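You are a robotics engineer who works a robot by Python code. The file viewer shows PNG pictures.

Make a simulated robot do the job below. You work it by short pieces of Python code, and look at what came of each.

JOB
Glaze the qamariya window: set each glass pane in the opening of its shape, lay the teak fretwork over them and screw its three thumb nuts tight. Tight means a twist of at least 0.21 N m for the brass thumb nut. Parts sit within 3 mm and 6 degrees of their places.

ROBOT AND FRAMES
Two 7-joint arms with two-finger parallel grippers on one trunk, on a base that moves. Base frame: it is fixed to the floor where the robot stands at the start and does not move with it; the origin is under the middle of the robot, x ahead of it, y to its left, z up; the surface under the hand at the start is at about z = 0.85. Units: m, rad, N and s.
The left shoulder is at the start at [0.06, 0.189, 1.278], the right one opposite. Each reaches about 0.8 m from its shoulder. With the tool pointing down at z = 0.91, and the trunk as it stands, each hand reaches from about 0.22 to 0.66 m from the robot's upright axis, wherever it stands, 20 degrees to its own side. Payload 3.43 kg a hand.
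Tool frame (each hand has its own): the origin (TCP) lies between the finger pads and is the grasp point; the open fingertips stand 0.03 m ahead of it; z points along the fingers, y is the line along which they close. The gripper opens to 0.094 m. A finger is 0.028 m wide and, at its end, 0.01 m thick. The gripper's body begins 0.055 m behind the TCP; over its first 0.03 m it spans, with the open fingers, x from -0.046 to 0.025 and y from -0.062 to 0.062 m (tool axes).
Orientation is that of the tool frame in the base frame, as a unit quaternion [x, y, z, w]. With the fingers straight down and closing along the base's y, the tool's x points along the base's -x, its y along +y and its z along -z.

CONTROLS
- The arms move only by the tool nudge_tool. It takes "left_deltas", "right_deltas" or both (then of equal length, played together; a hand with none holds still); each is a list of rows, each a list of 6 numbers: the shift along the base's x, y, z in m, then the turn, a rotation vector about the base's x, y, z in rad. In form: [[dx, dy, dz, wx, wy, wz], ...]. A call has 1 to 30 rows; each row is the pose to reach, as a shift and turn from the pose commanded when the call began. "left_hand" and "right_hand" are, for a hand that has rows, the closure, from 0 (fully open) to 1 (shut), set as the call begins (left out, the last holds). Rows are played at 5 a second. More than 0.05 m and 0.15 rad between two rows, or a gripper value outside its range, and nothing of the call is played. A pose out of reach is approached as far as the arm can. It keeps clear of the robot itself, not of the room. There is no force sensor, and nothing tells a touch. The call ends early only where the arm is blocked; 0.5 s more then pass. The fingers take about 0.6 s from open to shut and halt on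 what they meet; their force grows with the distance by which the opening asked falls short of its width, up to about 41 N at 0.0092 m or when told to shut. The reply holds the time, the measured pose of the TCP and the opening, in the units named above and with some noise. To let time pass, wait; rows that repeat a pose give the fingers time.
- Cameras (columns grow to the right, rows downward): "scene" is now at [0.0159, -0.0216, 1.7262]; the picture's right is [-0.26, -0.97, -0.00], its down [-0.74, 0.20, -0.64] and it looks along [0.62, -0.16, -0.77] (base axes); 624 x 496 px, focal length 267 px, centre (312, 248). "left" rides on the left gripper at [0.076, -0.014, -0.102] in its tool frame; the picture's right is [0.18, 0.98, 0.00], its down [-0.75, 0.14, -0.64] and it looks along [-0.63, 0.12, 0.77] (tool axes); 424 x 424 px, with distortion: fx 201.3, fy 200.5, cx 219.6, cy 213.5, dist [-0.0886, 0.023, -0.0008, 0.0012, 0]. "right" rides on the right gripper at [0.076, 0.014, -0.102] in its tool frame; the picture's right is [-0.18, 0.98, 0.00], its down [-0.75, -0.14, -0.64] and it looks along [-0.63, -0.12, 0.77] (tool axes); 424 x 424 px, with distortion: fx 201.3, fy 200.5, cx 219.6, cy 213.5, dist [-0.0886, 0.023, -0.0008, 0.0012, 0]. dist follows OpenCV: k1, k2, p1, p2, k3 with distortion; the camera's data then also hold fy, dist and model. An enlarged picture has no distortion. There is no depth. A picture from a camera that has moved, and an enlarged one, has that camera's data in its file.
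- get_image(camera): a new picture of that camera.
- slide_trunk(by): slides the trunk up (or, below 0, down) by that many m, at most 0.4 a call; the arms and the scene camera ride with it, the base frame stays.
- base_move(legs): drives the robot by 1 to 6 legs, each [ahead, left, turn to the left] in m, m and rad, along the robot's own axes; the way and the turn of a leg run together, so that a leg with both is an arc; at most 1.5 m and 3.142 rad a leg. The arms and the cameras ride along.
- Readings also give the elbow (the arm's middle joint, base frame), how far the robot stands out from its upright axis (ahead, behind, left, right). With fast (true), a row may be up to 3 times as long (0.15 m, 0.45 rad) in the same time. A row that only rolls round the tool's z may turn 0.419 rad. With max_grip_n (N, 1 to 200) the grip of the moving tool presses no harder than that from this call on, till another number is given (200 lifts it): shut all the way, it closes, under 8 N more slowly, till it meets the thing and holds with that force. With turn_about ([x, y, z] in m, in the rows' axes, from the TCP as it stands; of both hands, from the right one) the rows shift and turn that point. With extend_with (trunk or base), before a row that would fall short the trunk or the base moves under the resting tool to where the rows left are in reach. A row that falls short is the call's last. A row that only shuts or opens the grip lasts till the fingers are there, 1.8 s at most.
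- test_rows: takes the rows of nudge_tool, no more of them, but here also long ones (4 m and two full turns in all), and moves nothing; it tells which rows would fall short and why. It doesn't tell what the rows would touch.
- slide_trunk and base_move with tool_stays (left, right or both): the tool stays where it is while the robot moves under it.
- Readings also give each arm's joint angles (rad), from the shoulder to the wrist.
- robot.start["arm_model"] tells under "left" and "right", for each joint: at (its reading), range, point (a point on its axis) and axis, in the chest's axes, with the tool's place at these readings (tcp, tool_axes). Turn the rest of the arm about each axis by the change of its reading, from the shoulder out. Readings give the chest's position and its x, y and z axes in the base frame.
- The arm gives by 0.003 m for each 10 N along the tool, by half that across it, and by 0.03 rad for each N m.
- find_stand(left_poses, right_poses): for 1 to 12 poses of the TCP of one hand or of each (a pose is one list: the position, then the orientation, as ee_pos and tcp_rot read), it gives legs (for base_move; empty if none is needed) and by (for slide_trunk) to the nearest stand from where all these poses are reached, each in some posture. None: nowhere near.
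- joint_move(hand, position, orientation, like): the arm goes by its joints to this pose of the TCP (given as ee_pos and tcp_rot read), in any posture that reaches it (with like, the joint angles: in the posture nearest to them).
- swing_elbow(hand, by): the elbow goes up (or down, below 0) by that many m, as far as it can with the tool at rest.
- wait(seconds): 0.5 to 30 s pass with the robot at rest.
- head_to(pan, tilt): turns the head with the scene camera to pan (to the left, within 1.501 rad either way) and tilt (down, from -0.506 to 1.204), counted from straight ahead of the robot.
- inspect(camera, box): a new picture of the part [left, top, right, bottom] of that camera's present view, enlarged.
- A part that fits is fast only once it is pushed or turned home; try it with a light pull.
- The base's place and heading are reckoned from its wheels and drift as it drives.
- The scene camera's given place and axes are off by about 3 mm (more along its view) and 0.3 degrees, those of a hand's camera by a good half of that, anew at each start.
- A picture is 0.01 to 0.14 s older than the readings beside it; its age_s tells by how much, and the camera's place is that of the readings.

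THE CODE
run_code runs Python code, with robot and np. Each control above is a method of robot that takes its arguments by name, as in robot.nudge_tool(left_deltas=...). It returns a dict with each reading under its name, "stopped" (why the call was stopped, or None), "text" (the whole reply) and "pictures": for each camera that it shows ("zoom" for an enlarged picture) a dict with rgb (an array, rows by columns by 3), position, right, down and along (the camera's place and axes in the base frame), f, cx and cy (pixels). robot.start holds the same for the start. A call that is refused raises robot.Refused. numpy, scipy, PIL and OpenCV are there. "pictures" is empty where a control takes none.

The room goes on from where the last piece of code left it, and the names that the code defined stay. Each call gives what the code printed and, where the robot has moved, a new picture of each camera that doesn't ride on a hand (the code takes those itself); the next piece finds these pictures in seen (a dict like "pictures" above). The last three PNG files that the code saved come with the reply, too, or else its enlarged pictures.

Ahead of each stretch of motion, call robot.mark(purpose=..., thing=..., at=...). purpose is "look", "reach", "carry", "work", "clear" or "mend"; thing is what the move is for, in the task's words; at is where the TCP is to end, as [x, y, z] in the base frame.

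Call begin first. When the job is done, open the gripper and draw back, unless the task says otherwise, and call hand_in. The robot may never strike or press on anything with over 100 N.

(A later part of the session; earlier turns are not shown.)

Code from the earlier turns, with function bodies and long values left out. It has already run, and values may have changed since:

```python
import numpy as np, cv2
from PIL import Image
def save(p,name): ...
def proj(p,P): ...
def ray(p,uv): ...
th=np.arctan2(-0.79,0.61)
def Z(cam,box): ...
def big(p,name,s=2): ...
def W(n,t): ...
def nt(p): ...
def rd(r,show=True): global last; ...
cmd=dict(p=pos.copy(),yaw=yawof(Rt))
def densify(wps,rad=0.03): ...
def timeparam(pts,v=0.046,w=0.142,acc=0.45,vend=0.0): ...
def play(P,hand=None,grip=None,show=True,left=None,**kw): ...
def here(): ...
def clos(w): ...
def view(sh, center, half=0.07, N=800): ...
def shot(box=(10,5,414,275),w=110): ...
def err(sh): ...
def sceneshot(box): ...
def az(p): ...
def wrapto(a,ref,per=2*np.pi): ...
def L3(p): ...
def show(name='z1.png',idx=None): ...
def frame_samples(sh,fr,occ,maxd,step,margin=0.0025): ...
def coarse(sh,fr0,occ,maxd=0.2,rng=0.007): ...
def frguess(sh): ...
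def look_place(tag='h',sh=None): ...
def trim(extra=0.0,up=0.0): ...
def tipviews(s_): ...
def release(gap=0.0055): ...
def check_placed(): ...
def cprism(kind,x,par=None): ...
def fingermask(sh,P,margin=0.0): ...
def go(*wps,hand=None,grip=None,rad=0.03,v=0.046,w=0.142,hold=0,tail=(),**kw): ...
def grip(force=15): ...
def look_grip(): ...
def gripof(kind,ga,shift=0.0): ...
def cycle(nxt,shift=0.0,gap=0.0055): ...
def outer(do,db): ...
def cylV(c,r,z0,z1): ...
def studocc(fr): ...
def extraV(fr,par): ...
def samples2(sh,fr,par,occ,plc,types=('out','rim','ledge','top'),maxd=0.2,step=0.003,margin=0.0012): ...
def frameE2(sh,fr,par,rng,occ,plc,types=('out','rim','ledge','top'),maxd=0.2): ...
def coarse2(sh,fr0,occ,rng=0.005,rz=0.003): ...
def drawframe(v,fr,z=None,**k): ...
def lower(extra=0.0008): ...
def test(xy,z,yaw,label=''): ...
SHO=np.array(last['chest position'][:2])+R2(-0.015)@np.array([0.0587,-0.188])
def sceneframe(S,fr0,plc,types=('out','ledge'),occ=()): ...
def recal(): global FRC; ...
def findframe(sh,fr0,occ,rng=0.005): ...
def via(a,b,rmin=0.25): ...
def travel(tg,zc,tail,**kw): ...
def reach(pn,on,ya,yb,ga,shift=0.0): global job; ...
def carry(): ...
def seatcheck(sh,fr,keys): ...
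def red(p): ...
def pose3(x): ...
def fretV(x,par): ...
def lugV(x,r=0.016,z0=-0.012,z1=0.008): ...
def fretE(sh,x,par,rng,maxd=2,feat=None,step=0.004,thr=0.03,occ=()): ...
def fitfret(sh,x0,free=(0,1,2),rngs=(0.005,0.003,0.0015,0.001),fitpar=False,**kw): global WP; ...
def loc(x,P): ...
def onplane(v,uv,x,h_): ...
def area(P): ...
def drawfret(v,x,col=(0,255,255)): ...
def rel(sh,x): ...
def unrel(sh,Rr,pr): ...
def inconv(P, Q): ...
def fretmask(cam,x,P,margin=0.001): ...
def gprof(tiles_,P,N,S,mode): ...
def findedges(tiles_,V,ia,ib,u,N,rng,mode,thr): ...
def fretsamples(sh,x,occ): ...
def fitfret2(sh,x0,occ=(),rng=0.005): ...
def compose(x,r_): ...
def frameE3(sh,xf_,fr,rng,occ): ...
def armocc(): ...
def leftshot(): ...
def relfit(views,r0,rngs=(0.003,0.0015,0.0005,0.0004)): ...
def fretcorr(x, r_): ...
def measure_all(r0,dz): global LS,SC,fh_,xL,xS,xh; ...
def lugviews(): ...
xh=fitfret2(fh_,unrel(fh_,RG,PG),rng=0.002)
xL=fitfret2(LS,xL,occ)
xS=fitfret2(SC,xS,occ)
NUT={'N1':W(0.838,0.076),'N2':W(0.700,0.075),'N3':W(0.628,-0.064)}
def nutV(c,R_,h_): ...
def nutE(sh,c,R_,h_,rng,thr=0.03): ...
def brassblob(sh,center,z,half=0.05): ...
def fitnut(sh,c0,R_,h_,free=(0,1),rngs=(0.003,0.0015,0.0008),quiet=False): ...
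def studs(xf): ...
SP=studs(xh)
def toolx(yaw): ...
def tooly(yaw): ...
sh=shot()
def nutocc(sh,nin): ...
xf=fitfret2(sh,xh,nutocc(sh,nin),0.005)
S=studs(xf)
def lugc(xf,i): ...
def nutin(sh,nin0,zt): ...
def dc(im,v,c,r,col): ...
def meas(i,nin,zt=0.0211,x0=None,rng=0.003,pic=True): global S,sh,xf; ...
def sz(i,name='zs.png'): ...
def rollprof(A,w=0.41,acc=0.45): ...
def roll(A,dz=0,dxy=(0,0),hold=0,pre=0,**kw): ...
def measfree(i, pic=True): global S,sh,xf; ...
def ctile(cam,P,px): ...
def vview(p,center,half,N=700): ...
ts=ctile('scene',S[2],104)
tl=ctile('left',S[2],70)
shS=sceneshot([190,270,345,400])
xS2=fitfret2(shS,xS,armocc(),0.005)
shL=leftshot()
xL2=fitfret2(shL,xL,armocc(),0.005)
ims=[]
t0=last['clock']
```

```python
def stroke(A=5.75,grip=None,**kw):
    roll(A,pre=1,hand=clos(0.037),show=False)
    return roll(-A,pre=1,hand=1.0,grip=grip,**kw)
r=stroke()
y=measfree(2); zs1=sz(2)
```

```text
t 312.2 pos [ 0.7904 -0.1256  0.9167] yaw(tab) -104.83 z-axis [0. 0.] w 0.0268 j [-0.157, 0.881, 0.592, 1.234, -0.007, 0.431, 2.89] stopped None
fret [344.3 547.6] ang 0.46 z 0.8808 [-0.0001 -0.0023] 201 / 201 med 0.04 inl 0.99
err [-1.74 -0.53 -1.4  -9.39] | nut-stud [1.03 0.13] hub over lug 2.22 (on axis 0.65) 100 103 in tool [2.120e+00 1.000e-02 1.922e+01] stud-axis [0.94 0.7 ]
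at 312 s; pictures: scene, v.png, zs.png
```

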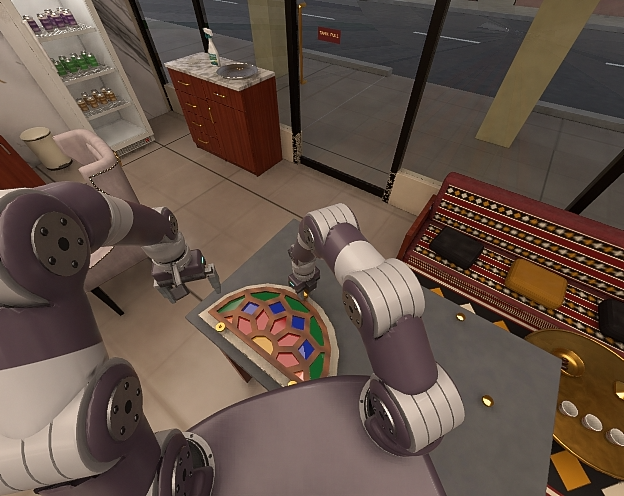

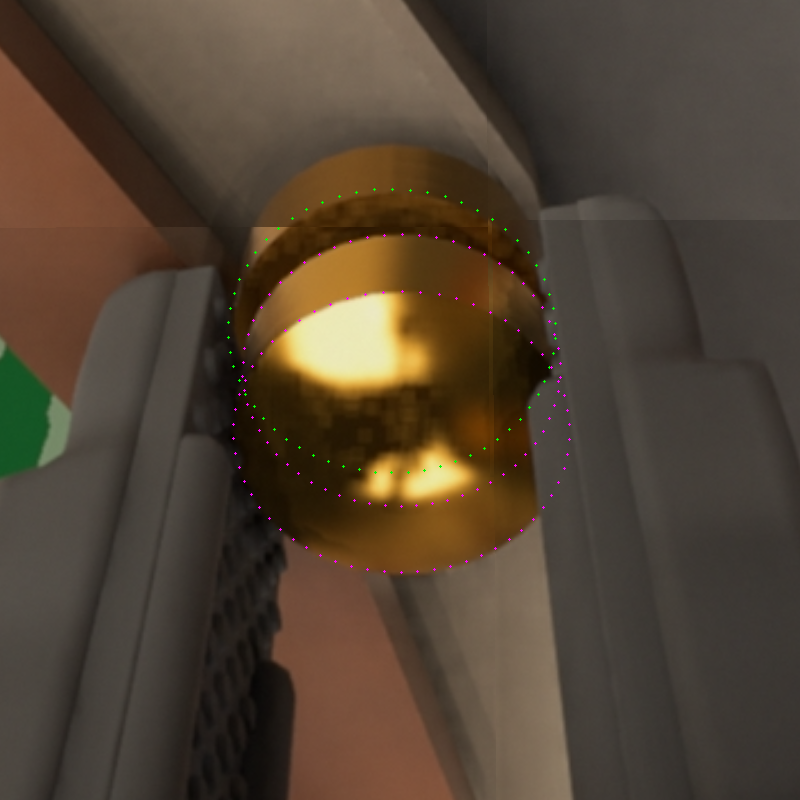

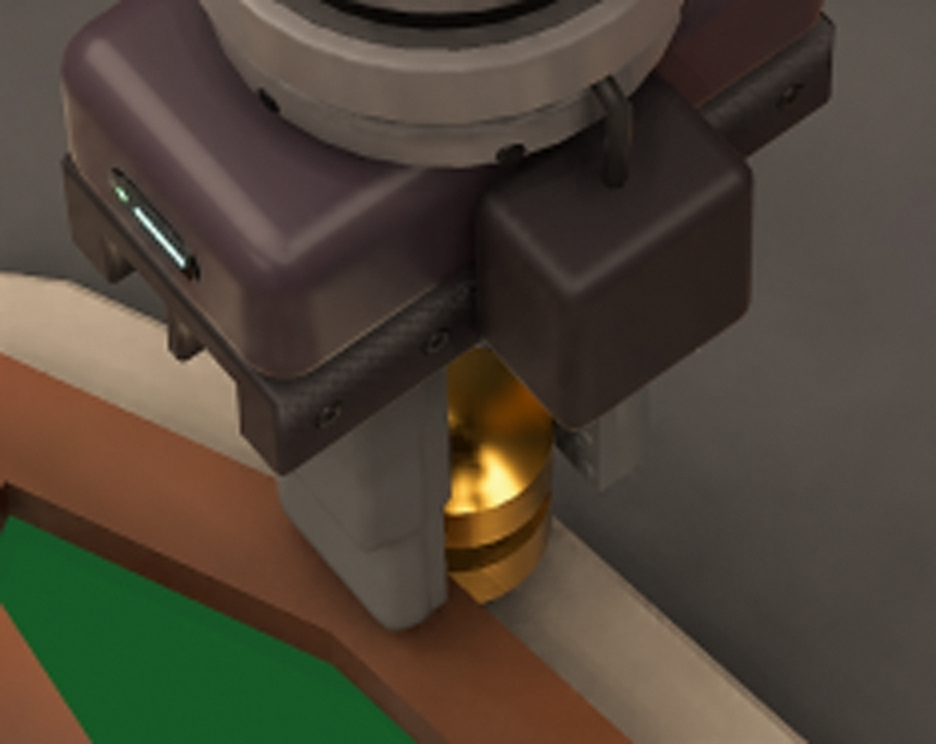

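```python
r=stroke(grip=24)
y=measfree(2); zs1=sz(2)
```

```text
t 320.4 pos [ 0.791  -0.1257  0.9181] yaw(tab) -104.72 z-axis [ 0.0004 -0.002 ] w 0.0263 j [-0.157, 0.883, 0.585, 1.239, -0.003, 0.431, 2.883] stopped None
fret [343.7 547.8] ang 0.60 z 0.8805 [-0.0016 -0.0029] 201 / 201 med 0.05 inl 0.99
err [-1.57  0.5  -0.73 -7.18] | nut-stud [0.97 0.14] hub over lug 1.21 (on axis -0.29) 101 104 in tool [ 2.100e+00 -1.000e-02  2.083e+01] stud-axis [0.97 0.69]
at 320 s; pictures: scene, v.png, zs.png
```

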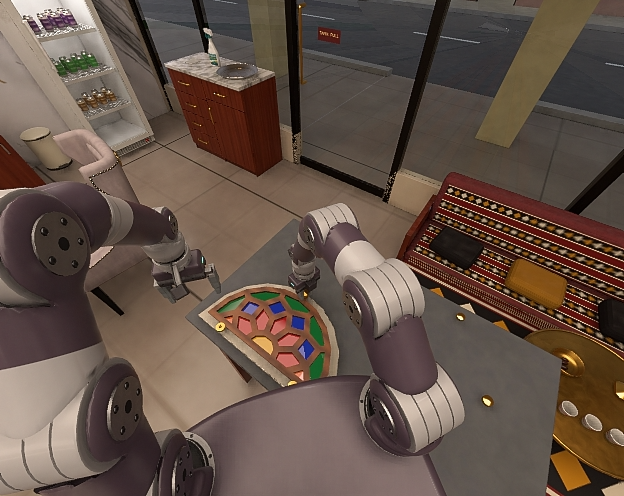

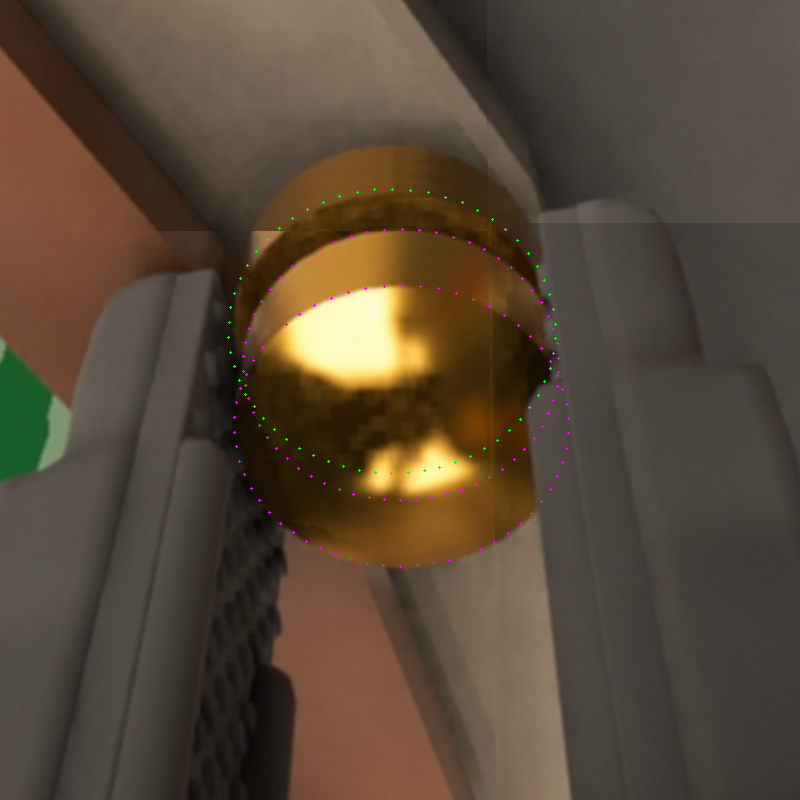

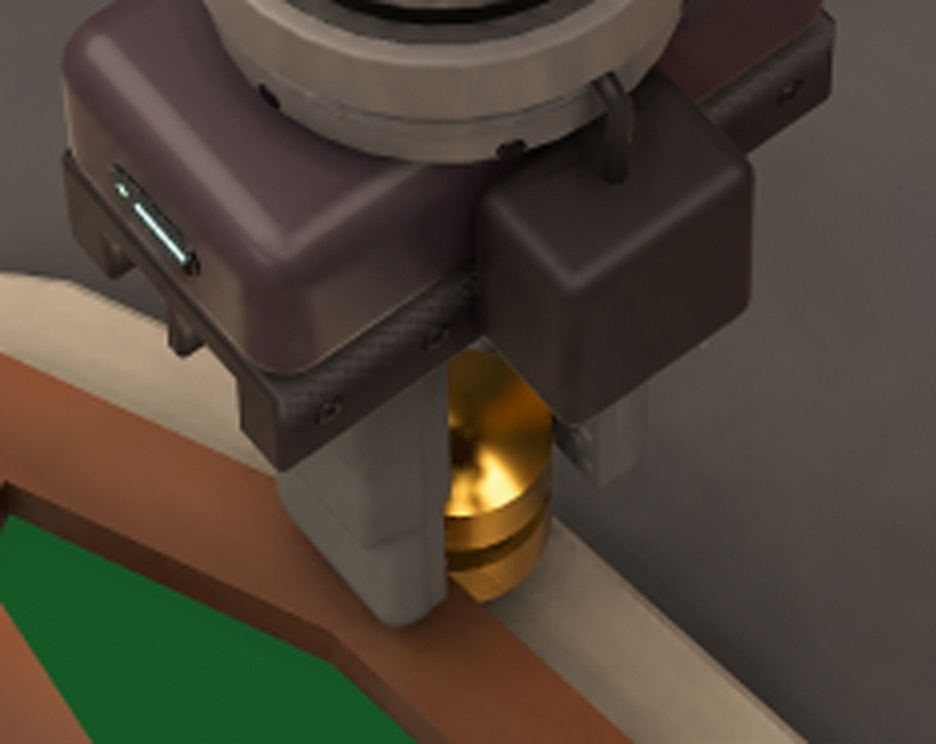

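```python
r=stroke(grip=24)
y=measfree(2); zs1=sz(2); print(np.degrees(xf[2]-sh['yaw']))
```

```text
t 329.2 pos [ 0.7905 -0.1272  0.9184] yaw(tab) -104.13 z-axis [-0.0024  0.0015] w 0.0266 j [-0.155, 0.86, 0.628, 1.21, 0.002, 0.443, 2.869] stopped None
fret [344.7 546.2] ang 0.81 z 0.8805 [-0.0004 -0.0021] 207 / 207 med 0.05 inl 0.98
err [-1.67 -1.   -0.17  3.55] | nut-stud [1.05 0.17] hub over lug 1.02 (on axis -0.63) 107 110 in tool [2.480e+00 2.000e-02 2.194e+01] stud-axis [1.25 0.79]
105.03337095957636
at 329 s; pictures: scene, v.png, zs.png
```

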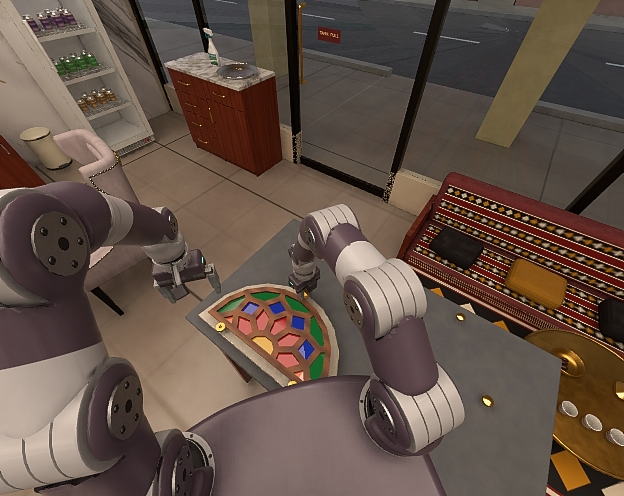

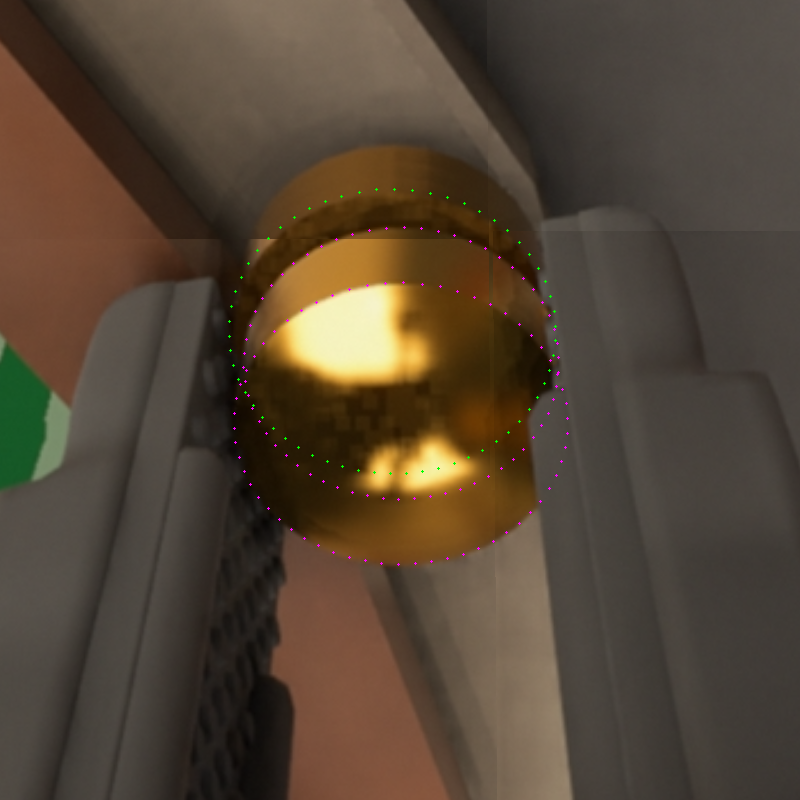

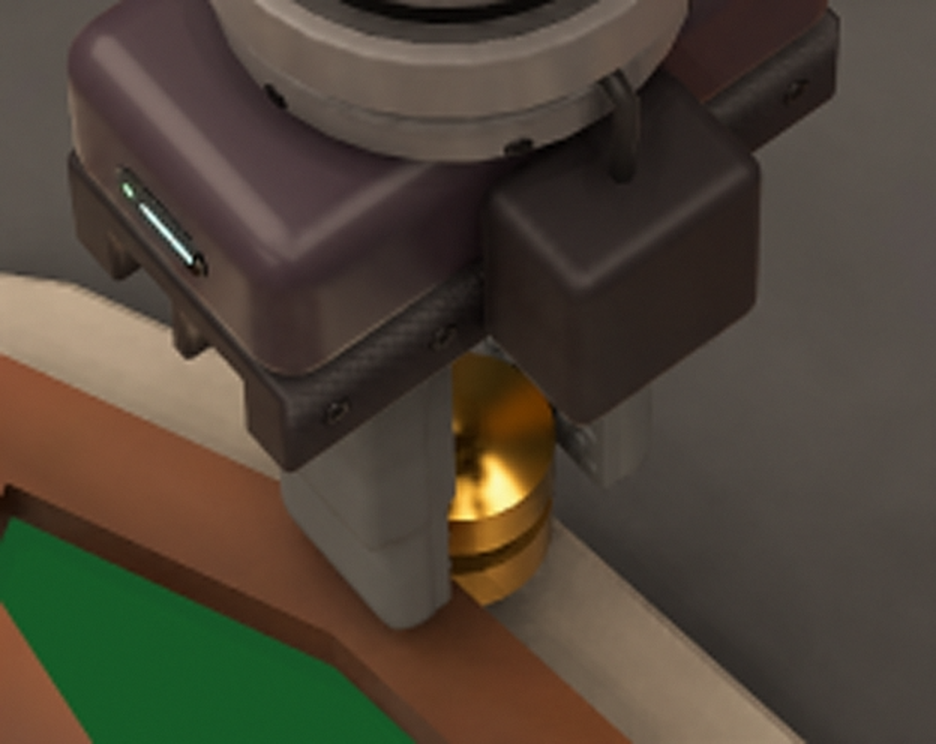

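```python
shS=sceneshot([190,270,345,400]); xS3=fitfret2(shS,xS2,armocc(),0.003)
shL=leftshot(); xL3=fitfret2(shL,xL2,armocc(),0.003)
def pixshift(sa,xa,sb,xb):
    # movement of the fretwork in the raw picture, independent of the reported camera pose
    Pl=np.array([[0,-0.2,0],[0,0.2,0],[0.2,0,0]]); out=[]
    for s_,x_ in ((sa,xa),(sb,xb)):
        Rm,o=pose3(x_); t=s_['tiles'][0]; d=o+Pl@Rm.T-t['position']; z=d@t['along']; out.append(np.stack([d@t['right']/z,d@t['down']/z],1))
    return (out[1]-out[0])*z[:,None]*1000
print(xS,xS2,xS3,sep='\n'); print(xL,xL2,xL3,sep='\n')
print(robot.start['text'][:200])
print(robot.start['arm_model']['right'])
```

```text
fret [342.8 550. ] ang 0.44 z 0.8792 [ 0.0031 -0.0021] 855 / 903 med 0.10 inl 0.99
fret [349.9 545.8] ang 0.70 z 0.8814 [ 0.0009 -0.0045] 641 / 691 med 0.09 inl 0.93
[ 6.45064519e-01  6.48385743e-02 -9.04168341e-01  8.79165860e-01
  4.61765592e-03 -8.76763689e-04]
[ 0.64485924  0.06489321 -0.90477784  0.87920274  0.00290692 -0.00199817]
[ 0.64483231  0.06479297 -0.9055552   0.87917153  0.00306136 -0.00210187]
[ 6.47614704e-01  5.75865414e-02 -8.99347289e-01  8.82615934e-01
 -6.56469967e-04  8.60646612e-04]
[ 6.47470739e-01  5.74533025e-02 -8.99481515e-01  8.81679387e-01
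 -5.06377949e-04 -4.29653800e-03]
[ 6.45814415e-01  5.66498612e-02 -9.01070011e-01  8.81405997e-01
  8.70015959e-04 -4.47489207e-03]
clock: 0.0
left_ee_pos: [0.4156, 0.1616, 1.168]
left_tcp_rot: [0.0, 1.0, 0.0, 0.0]
left_width: 0.094
left_joint angles: [-0.068, 0.3, 0.176, 1.944, 0.0, 0.721, 0.07]
left_elbow: [0.2064, 0.179, 1.5552
{'at': [1.04999, 0.3728, 0.45745, 1.81689, 0.0, 0.49445, -1.05016], 'range': [[-2.25147, 2.25147], [-0.31416, 2.70526], [-0.45379, 1.65806], [0.03491, 2.56563], [-2.86234, 2.86234], [-2.00713, 0.95993], [-3.00197, 3.00197]], 'point': [[0.0588, -0.1877, -0.0993], [0.0587, -0.1876, 0.0007], [0.0873, -0.2376, 0.1486], [0.1572, -0.3594, 0.2303], [0.1929, -0.4216, 0.1707], [0.2364, -0.4975, 0.0089], [0.2365, -0.4975, -0.0611]], 'axis': [[0.001, -0.001, -1.0], [0.8674, 0.4976, 0.0004], [0.8674, 0.4976, 0.0004], [0.8674, 0.4976, 0.0004], [0.237, -0.4125, -0.8796], [0.8674, 0.4976, 0.0004], [0.001, -0.001, -1.0]], 'slides': [False, False, False, False, False, False, False], 'tcp': [0.2367, -0.4977, -0.1961], 'tool_axes': [[-1.0, -0.0001, -0.001], [-0.0001, 1.0, -0.001], [0.001, -0.001, -1.0]]}
at 329 s; pictures: 2300_zoom.png, 2301_zoom.png, 2302_zoom.png
```

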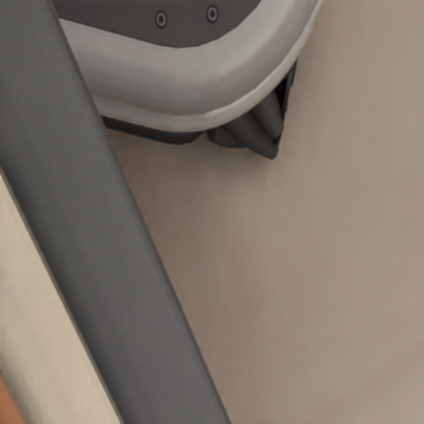

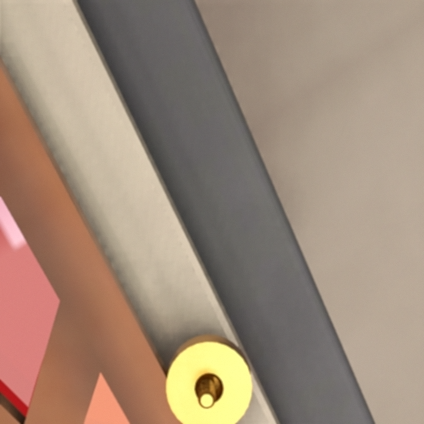

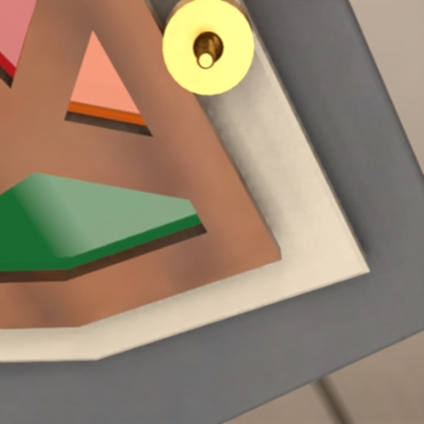

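```python
def yawerr():
    # tool yaw against the fretwork, less the commanded yaw (mrad); positive = the wrist lags in a clockwise turn
    return (wrapto(sh['yaw']-sh['cmd'][3],0)-(xf[2]-th-np.radians(0.6)))*1000
roll(1.3,pre=1,hand=clos(0.037),show=True)
j0=list(last['right_joint angles']); y=measfree(2,pic=False); print('yawerr',yawerr())
roll(-0.35,pre=1,hand=1.0,grip=200)
j1=list(last['right_joint angles']); y=measfree(2); print('yawerr',yawerr(), np.array(j1)-j0)
shS=sceneshot([190,270,345,400]); xS4=fitfret2(shS,xS2,armocc(),0.003); print(xS4-xS3)
```

```text
t 331.3 pos [ 0.7894 -0.1252  0.9185] yaw(tab) -30.13 z-axis [0. 0.] w 0.0364 j [-0.157, 0.864, 0.625, 1.208, 0.0, 0.443, 1.578] stopped None
fret [344.7 546.4] ang 0.74 z 0.8808 [0.0033 0.0005] 244 / 244 med 0.06 inl 0.99
err [-1.36  0.15 -0.84 -2.93] | nut-stud [0.56 0.63] hub over lug 1.17 (on axis 0.19) 147 148 in tool [ 0.12  1.45 21.86] stud-axis [ 0.87 -0.31]
yawerr -5.442412953637137
t 332.7 pos [ 0.7906 -0.1235  0.9189] yaw(tab) -49.12 z-axis [ 0.0056 -0.0006] w 0.0262 j [-0.159, 0.862, 0.625, 1.21, 0.0, 0.436, 1.911] stopped None
fret [343.9 547.9] ang 0.14 z 0.8812 [ 0.0028 -0.0004] 248 / 253 med 0.05 inl 0.97
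err [-1.22  0.72 -0.26 15.26] | nut-stud [0.71 0.55] hub over lug 1.11 (on axis -0.07) 98 99 in tool [-0.35  0.08 21.93] stud-axis [-0.71 -0.92]
yawerr 23.2422855994968 [-0.002 -0.002  0.     0.002  0.    -0.007  0.333]
fret [342.6 550. ] ang 0.40 z 0.8791 [ 0.0027 -0.0024] 846 / 895 med 0.10 inl 0.98
[-0.00011987  0.00013446 -0.00077283 -0.00010094 -0.00031509 -0.00029522]
at 333 s; pictures: scene, v.png
```

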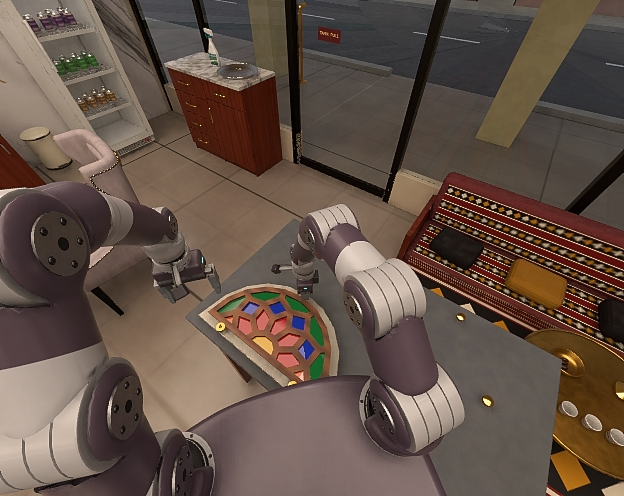

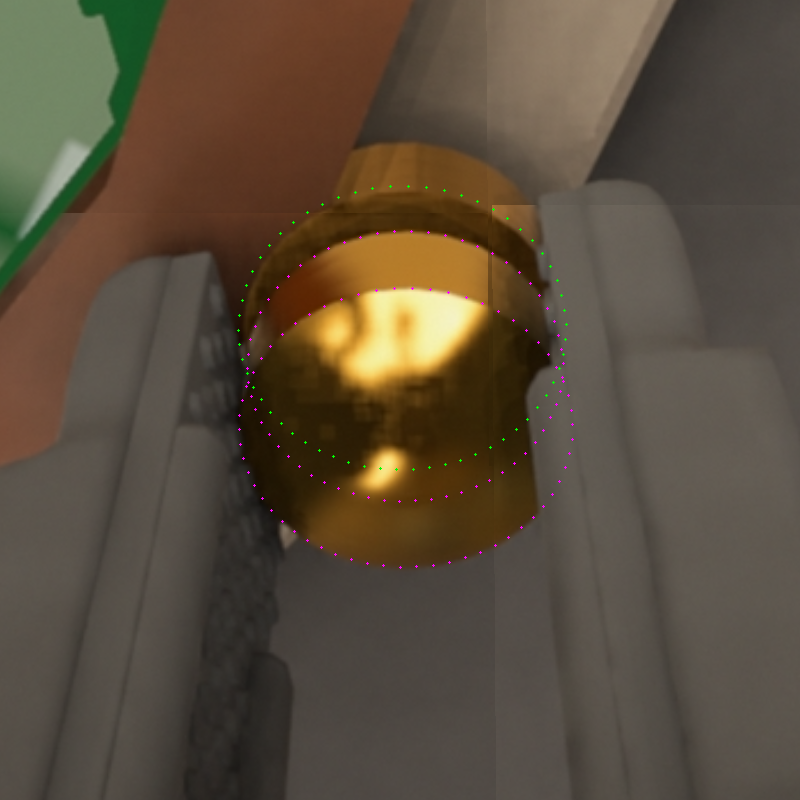

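```python
def travelP(tg,zc,tail,hold=1,h0=None):
    h0=here() if h0 is None else h0; a=np.r_[h0[:2],zc,h0[3]]; b=np.r_[tg[:2],zc,tg[3]]; end=np.array(tg,float)
    P=timeparam(densify([h0]+([a] if abs(zc-h0[2])>0.002 else [])+list(via(a,b))+[b,end+[0,0,tail[0],0]],0.04),0.046,0.142)
    return np.vstack([P]+[end+[0,0,t_,0] for t_ in list(tail[1:])+[0]]+[end]*hold)
XF2=xf.copy()
n0=NUT['N3']; print(nt(n0), nt(NUT['N2']))
ps=ctile('scene',np.r_[n0,0.86],60); uv,_=proj(ps,np.r_[n0,0.86]); im=ps['rgb'].copy(); dc(im,ps,np.r_[n0,0.861],0.014,(0,255,0)); Image.fromarray(im).save('zs.png')
tg=np.r_[n0-[-0.001,0.0],0.918,az(n0)+2.8]
P=travelP(tg,0.975,(0.008,0.002)); print(len(P)); print(np.round(P[:6]-here(),4)); print(np.min(np.linalg.norm(P[:,:2]-SHO,axis=1)))
rows=[[float(v) for v in (*(q[:3]-cmd['p']),0,0,q[3]-cmd['yaw'])] for q in P[::2]]
print(robot.test_rows(right_deltas=rows)['text'][:300])
```

```text
[ 0.628 -0.064] [0.7   0.075]
28
[[ 0.      0.      0.0139  0.    ]
 [-0.0007 -0.0066  0.0461  0.0255]
 [-0.0047 -0.0418  0.056   0.1614]
 [-0.0086 -0.0772  0.056   0.298 ]
 [-0.0138 -0.1121  0.056   0.4347]
 [-0.0233 -0.1455  0.056   0.5714]]
0.35206574658816375
every row is in reach
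at 333 s; pictures: scene, zs.png
```

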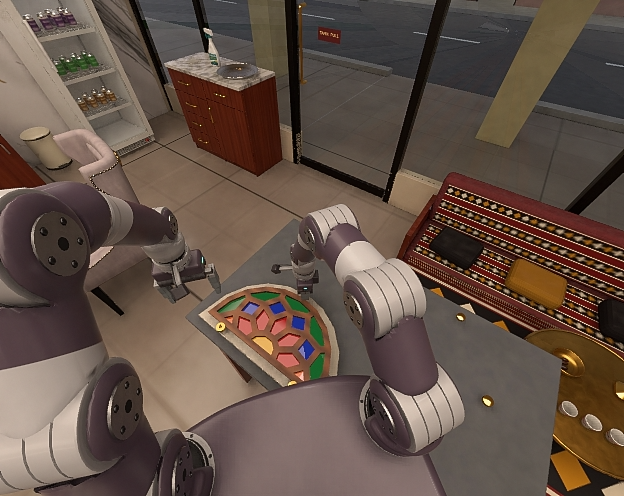

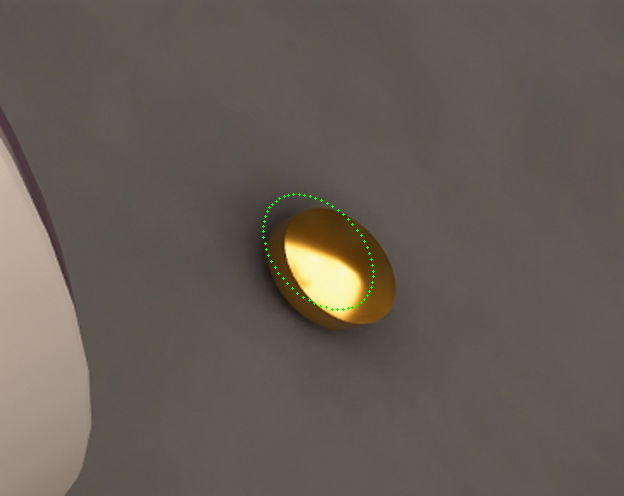

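```python
rr=ray(ps,np.array([340.,266.])); q=ps['position']+rr*(0.861-ps['position'][2])/rr[2]; print(nt(q))
n0=np.array(W(0.633,-0.066))[:2]; print(n0,q)
tg=np.r_[n0-[-0.0005,0.0],0.918,az(n0)+2.8]
h0=here()
robot.mark(purpose='clear',thing='brass thumb nut',at=[float(h0[0]),float(h0[1]),0.96])
play(h0[None],hand=clos(0.046),show=False)
robot.mark(purpose='reach',thing='second brass thumb nut',at=[float(n0[0]),float(n0[1]),0.884])
play(travelP(tg,0.975,(0.008,0.002)))
sh=shot(); print(err(sh))
b,sc=brassblob(sh,n0,0.86); print(b,sc,nt(b))
y,_=fitnut(sh,np.r_[b,0.862],0.014,0.010,free=(0,1,2))
v=view(sh,y[:3],0.04,800); save(v,'v.png'); print((y[:3]-sh['pos'])@sh['Rt']*1000)
zs=sz(2)
```

```text
[ 0.62774875 -0.06984686]
[ 0.3346264  -0.54135956] [ 0.32837222 -0.53955423  0.861     ]
t 339.8 pos [ 0.3336 -0.5406  0.9176] yaw(tab) 117.67 z-axis [ 0.0028 -0.0006] w 0.0465 j [1.639, 0.679, 0.777, 1.466, 0.021, 0.22, -2.815] stopped None
[-0.00215526  0.00086735 -0.00090731 -0.00430651]
[ 0.3338264  -0.54215956] 0.94457436 [ 0.63314427 -0.06712213]
nut [632.9 -66.2] z 0.8611 R 14.00 h 10.00 153 / 153 med 0.09 inl 1.00
[ 0.46784426 -1.4527639  56.03186936]
at 340 s; pictures: scene, v.png, zs.png
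```

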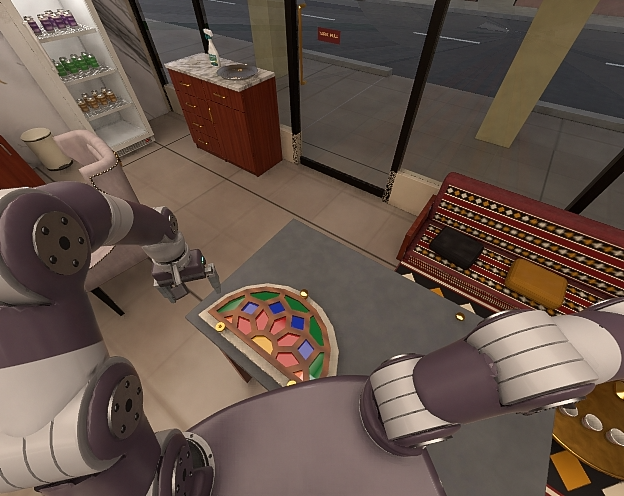

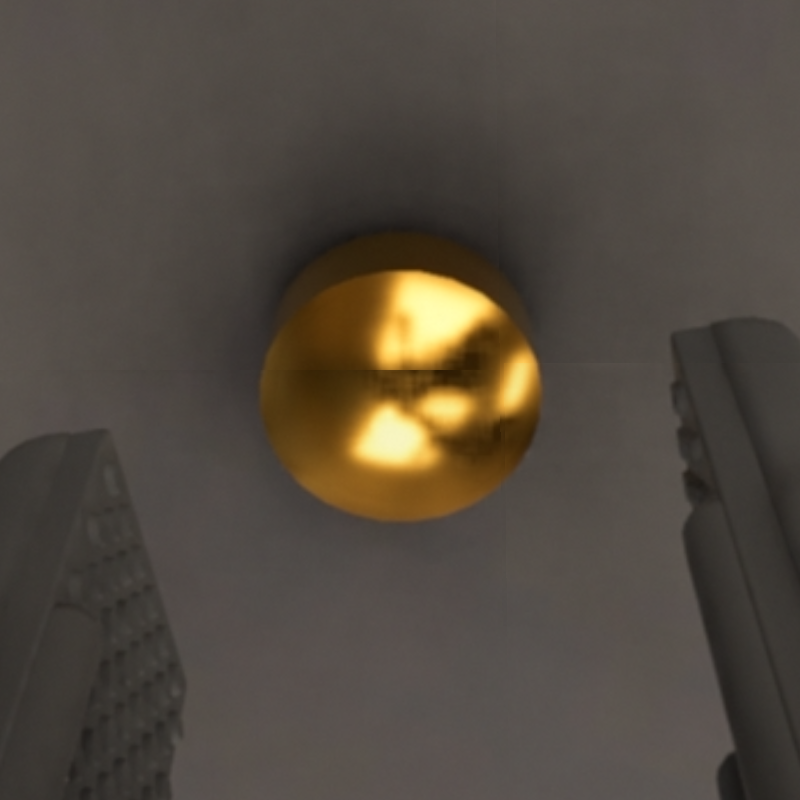

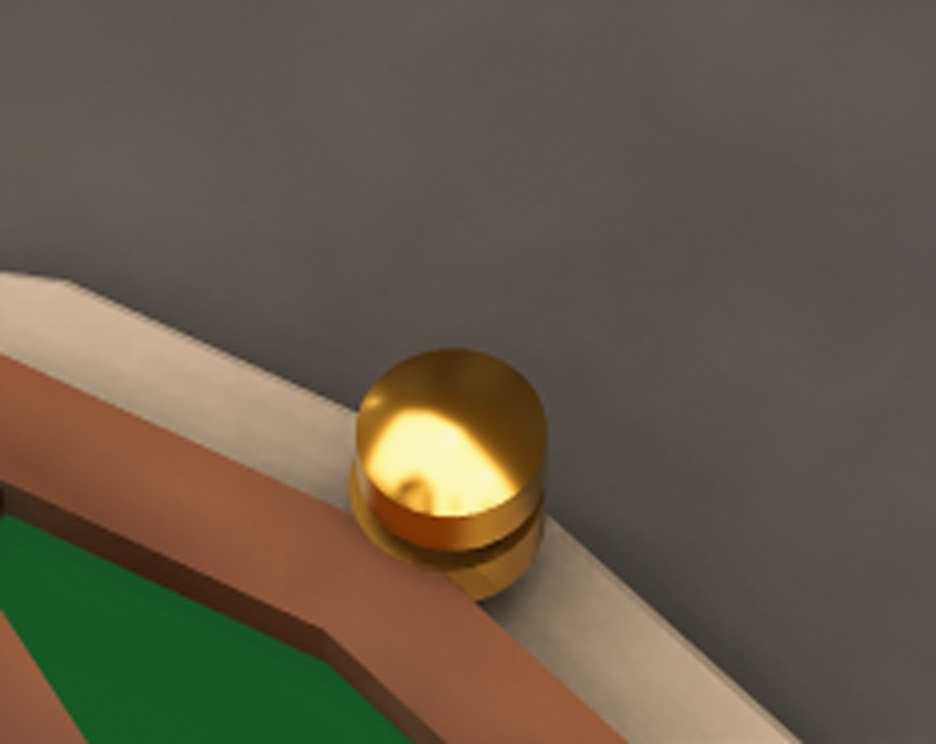

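```python
yN=y.copy(); d=yN[:2]-sh['pos'][:2]-0.0003*toolx(sh['yaw']); print(d*1000)
tg=np.r_[here()[:2]+0.85*d,0.885,here()[3]]
go(tg,tail=(0.006,0.0015),hold=0,show=False)
play(here()[None],hand=1.0,grip=18)
sh=shot(); y,_=fitnut(sh,yN[:3],0.014,0.010,free=(0,1,2)); nin=(y[:3]-sh['pos'])@sh['Rt']; print('in tool',nin*1000, err(sh))
v=view(sh,y[:3],0.04,800); save(v,'v.png'); big(sh['full'],'r.png',2)
s0=SP[0]; yaw0=az(s0)+2.88
P=travelP(np.r_[s0[:2],0.942,yaw0],0.97,(0.008,0.002)); print(len(P),np.min(np.linalg.norm(P[:,:2]-SHO,axis=1)))
Q=np.vstack([P[2::3],P[-1:]]+[np.r_[s0[:2],0.918,yaw0-a] for a in np.linspace(0,5.75,16)])
rows=[[float(v) for v in (*(q[:3]-cmd['p']),0,0,q[3]-cmd['yaw'])] for q in Q]; print(len(rows))
print(robot.test_rows(right_deltas=rows)['text'][:800])
```

```text
[ 1.54239366 -0.62080816]
t 342.8 pos [ 0.3365 -0.5401  0.8857] yaw(tab) 117.67 z-axis [-0.0017 -0.0011] w 0.0274 j [1.634, 0.785, 0.785, 1.391, 0.002, 0.178, -2.789] stopped None
nut [633.3 -67.6] z 0.8639 R 14.00 h 10.00 111 / 112 med 0.04 inl 0.97
in tool [ 1.84286162  0.10157968 21.71517474] [-0.00211662  0.0009222   0.00057448 -0.00618595]
26 0.22201480335763774
25
every row is in reach
at 343 s; pictures: scene, v.png, r.png
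```

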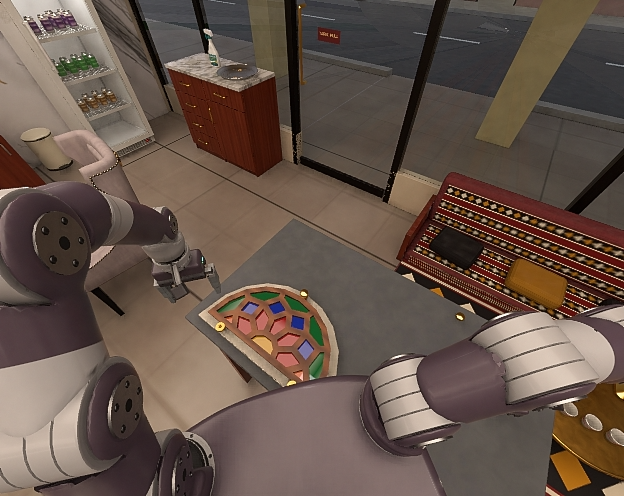

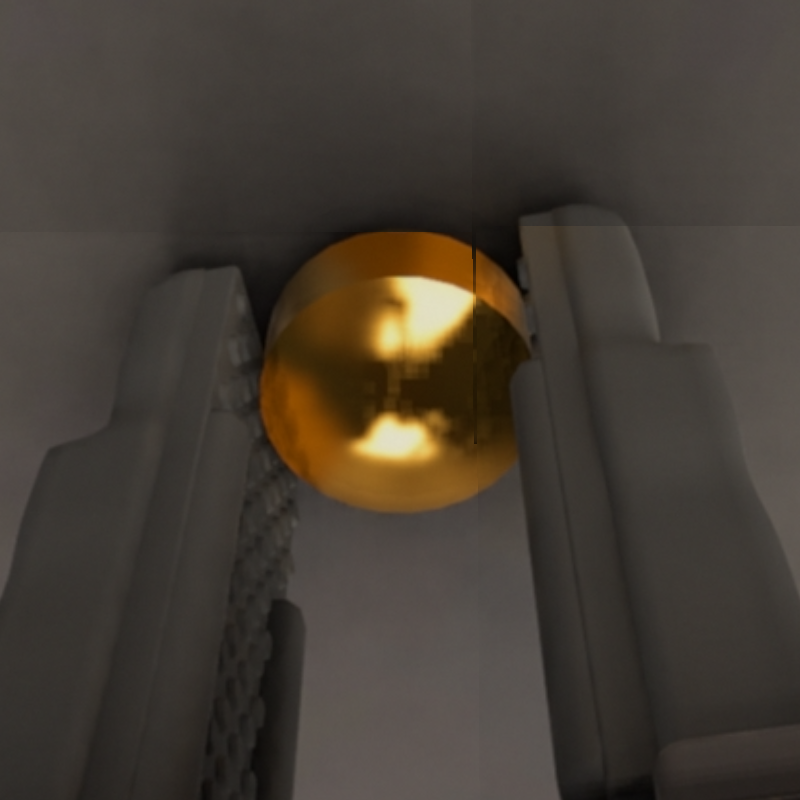

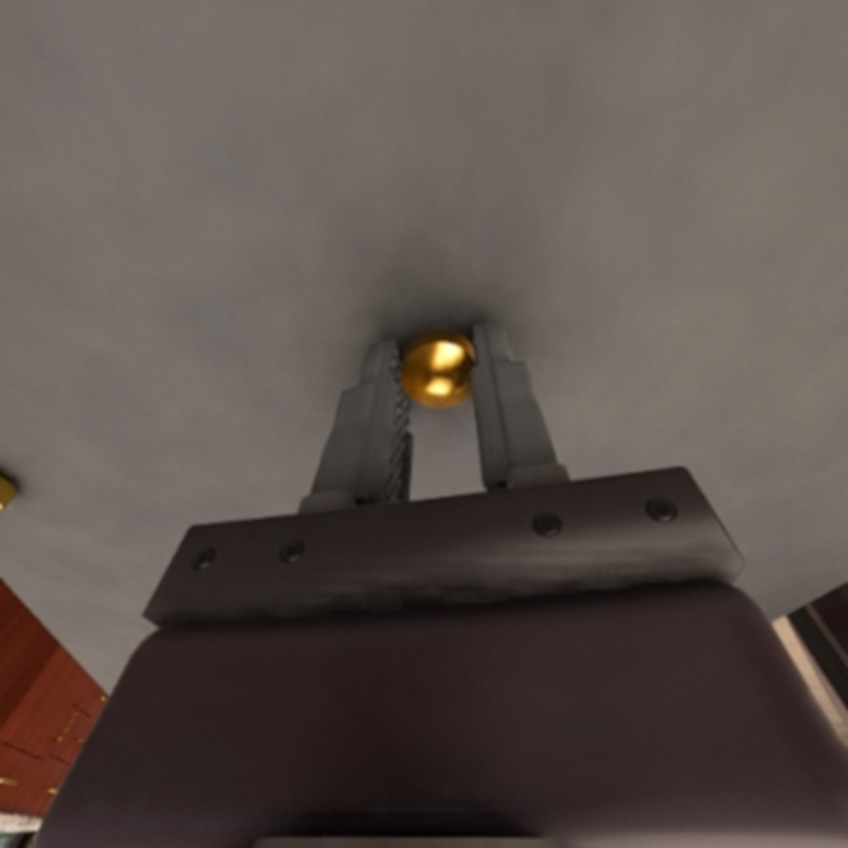

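```python
xy=s0[:2]-0.0013*toolx(yaw0)-np.array([-0.001,0.0005])
robot.mark(purpose='carry',thing='second brass thumb nut',at=[float(s0[0]),float(s0[1]),0.922])
play(travelP(np.r_[xy,0.940,yaw0],0.97,(0.008,0.002),hold=2))
sh=shot(); y,_=fitnut(sh,sh['pos']+sh['Rt']@nin,0.014,0.010,free=(0,1,2)); nin=(y[:3]-sh['pos'])@sh['Rt']; print('in tool',nin*1000)
nin,d=meas(0,nin,zt=0.0225,x0=xh,rng=0.005)
big(sh['full'],'r.png',2)
v=view(sh,S[0]-[0,0,0.01],0.025,900); im=v['rgb'].copy()
dc(im,v,lugc(xf,0),0.015,(0,255,0)); dc(im,v,lugc(xf,0),0.005,(0,255,0))
for dz in (0.014,0.019): dc(im,v,S[0]-[0,0,dz],0.003,(0,255,255))
Image.fromarray(im).save('v2.png')
```

```text
t 349.1 pos [ 0.5122 -0.0204  0.9397] yaw(tab) -94.43 z-axis [-0.0058 -0.0017] w 0.0274 j [-0.855, 0.157, 1.29, 1.695, 0.003, 0.002, -2.889] stopped None
nut [329.8 392.5] z 0.9178 R 14.00 h 10.00 110 / 111 med 0.04 inl 1.00
in tool [ 1.7346048   0.03915708 21.96157799]
err [-2.24000e+00 -1.11000e+00 -2.60000e-01 -6.28511e+03]
nut [329.7 392.2] z 0.9172 R 14.00 h 10.00 111 / 112 med 0.06 inl 0.99
fret [347.5 548.4] ang 0.74 z 0.8813 [ 0.0021 -0.0052] 178 / 182 med 0.06 inl 1.00
nin [ 1.44 -0.04 22.5 ] stud-hub [ 2.79  2.7  -8.19] hub over lug 21.81 stud-axis [3.97 3.52]
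at 349 s; pictures: scene, v.png, r.png, v2.png
```

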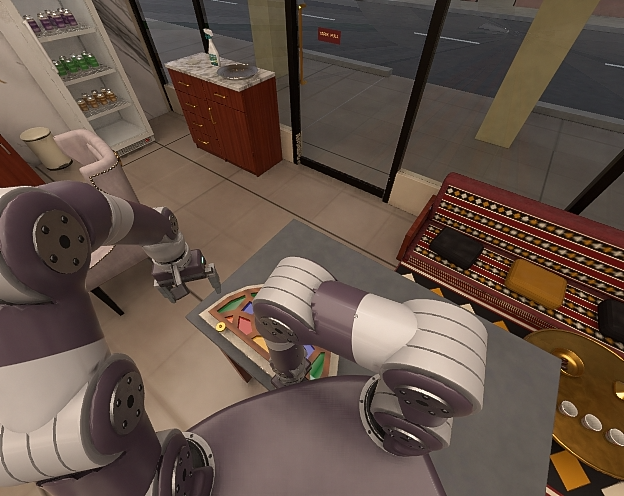

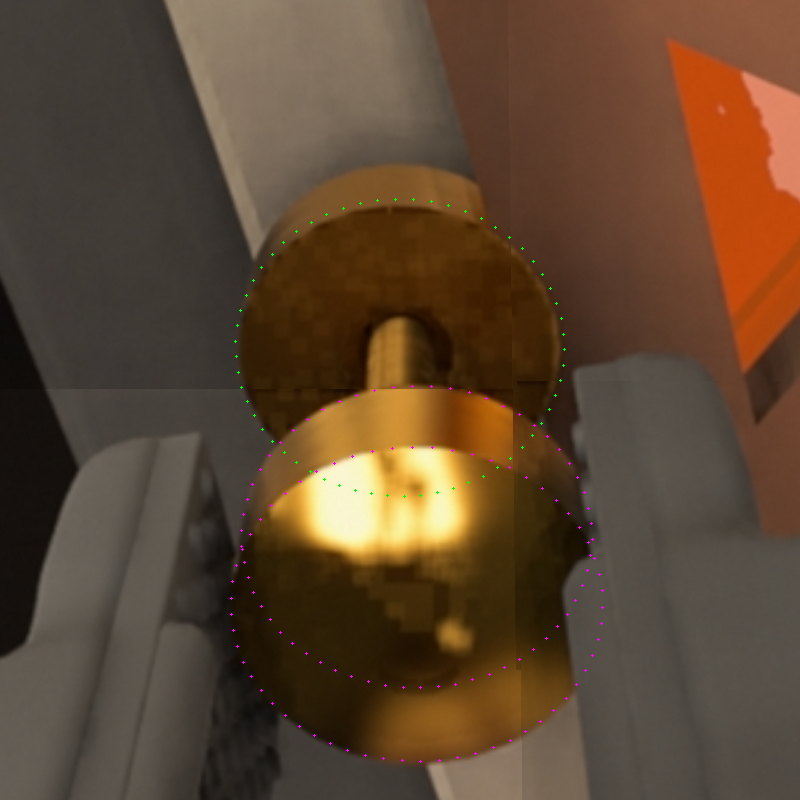

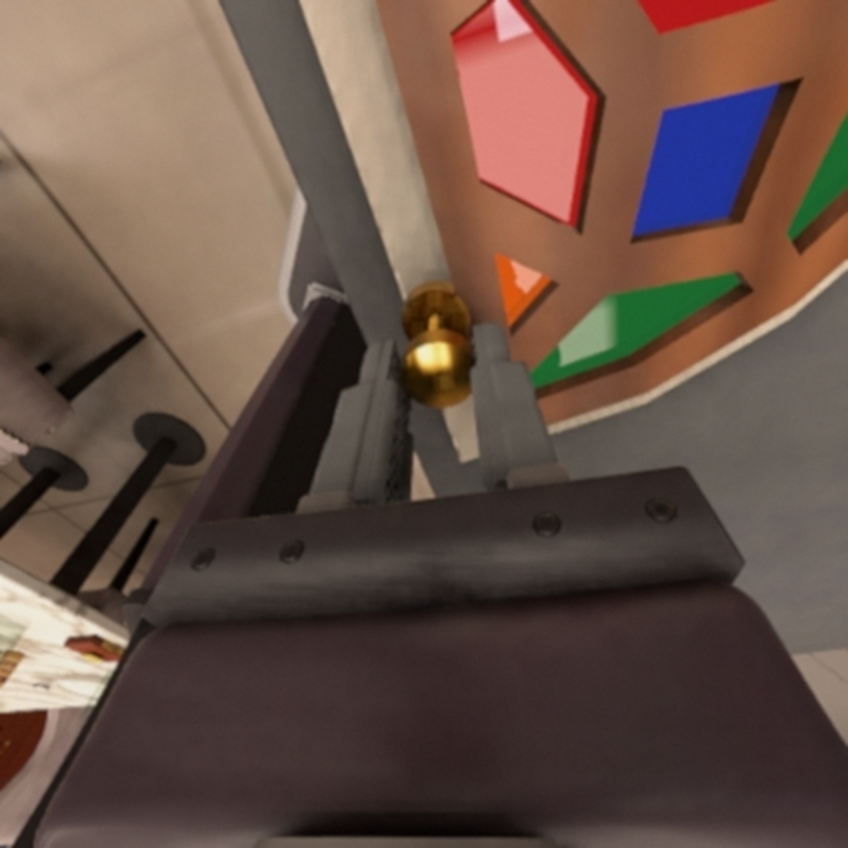

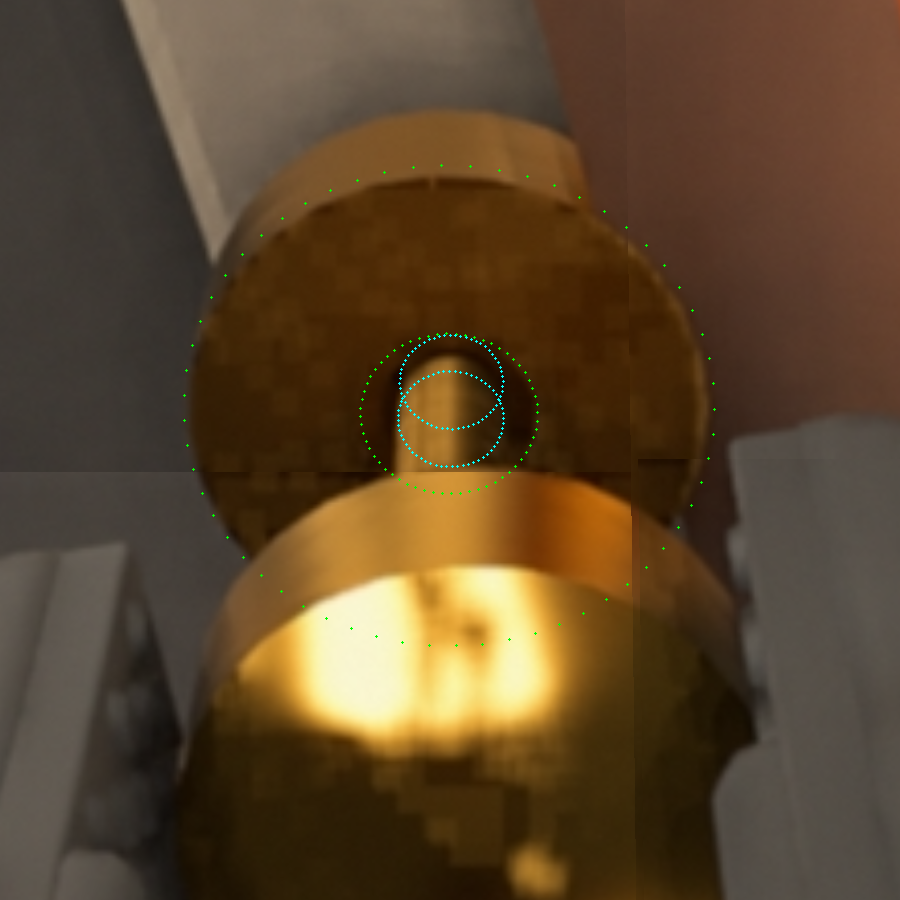

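```python
h0=here(); dd=0.88*d[:2]
P=np.array([h0+[*(dd*0.6),-0.002,0],h0+[*dd,-0.0045,0],h0+[*dd,-0.006,0],h0+[*dd,-0.0062,0]])
play(P)
nin,d=meas(0,nin,zt=0.0225)
```

```text
t 350.1 pos [ 0.5148 -0.0177  0.932 ] yaw(tab) -94.43 z-axis [-0.0058 -0.0017] w 0.0274 j [-0.855, 0.19, 1.292, 1.662, -0.002, 0.0, -2.882] stopped None
err [-2.57000e+00  4.70000e-01 -4.20000e-01 -6.28735e+03]
nut [327.9 396.3] z 0.9109 R 14.00 h 10.00 110 / 111 med 0.08 inl 0.99
fret [346.8 548.6] ang 0.60 z 0.8815 [ 0.0015 -0.0048] 178 / 179 med 0.07 inl 1.00
nin [ 1.44e+00 -2.00e-02  2.25e+01] stud-hub [ 0.15 -0.18 -1.53] hub over lug 15.15 stud-axis [1.34 0.62]
at 350 s; pictures: scene, v.png
```

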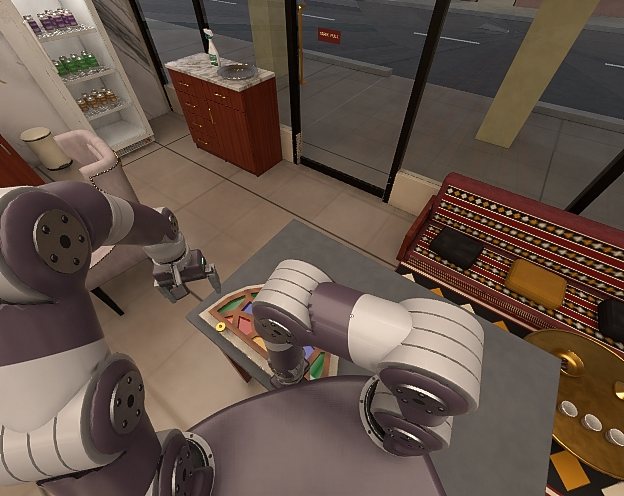

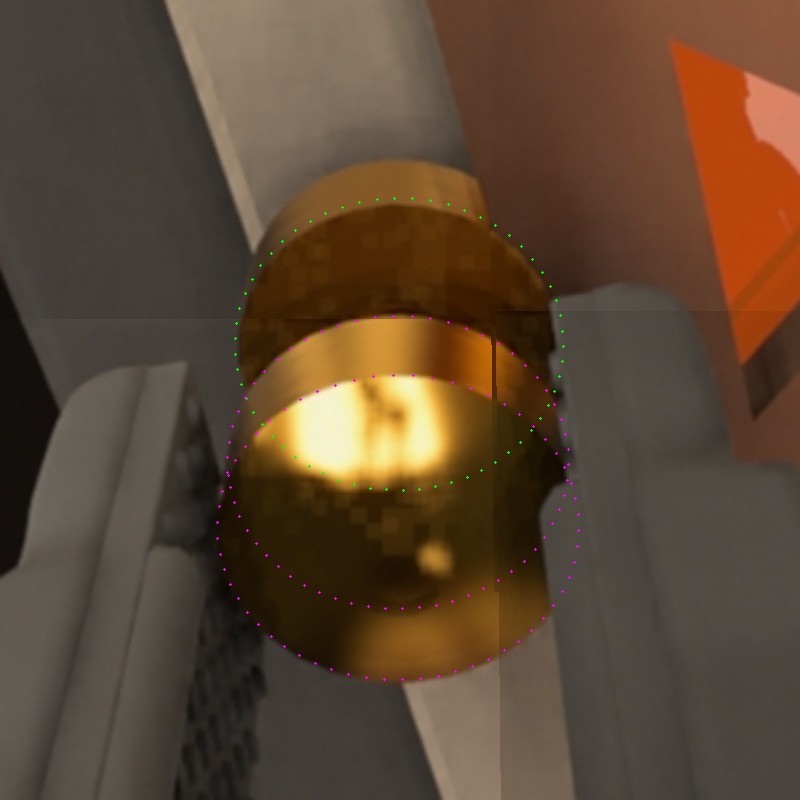

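```python
h0=here(); dd=np.array([0.0002,0.0])
P=np.array([h0+[*dd*u,-0.0128*u,0] for u in (0.2,0.5,0.78,0.94,1.0)])
play(P)
nin,d=meas(0,nin,zt=0.0225)
```

```text
t 351.4 pos [ 0.5151 -0.0183  0.923 ] yaw(tab) -94.43 z-axis [-0.0033 -0.0031] w 0.0274 j [-0.853, 0.208, 1.312, 1.621, -0.002, 0.003, -2.883] stopped None
err [-1.63000e+00  6.20000e-01  1.97000e+00 -6.28612e+03]
nut [328.5 397.1] z 0.9005 R 14.00 h 10.00 110 / 111 med 0.05 inl 1.00
fret [346.8 548.9] ang 0.64 z 0.8813 [ 0.0019 -0.0032] 162 / 162 med 0.09 inl 0.99
nin [ 1.34e+00 -1.00e-02  2.25e+01] stud-hub [-0.49 -0.12  8.93] hub over lug 4.69 stud-axis [0.61 0.62]
at 351 s; pictures: scene, v.png
```

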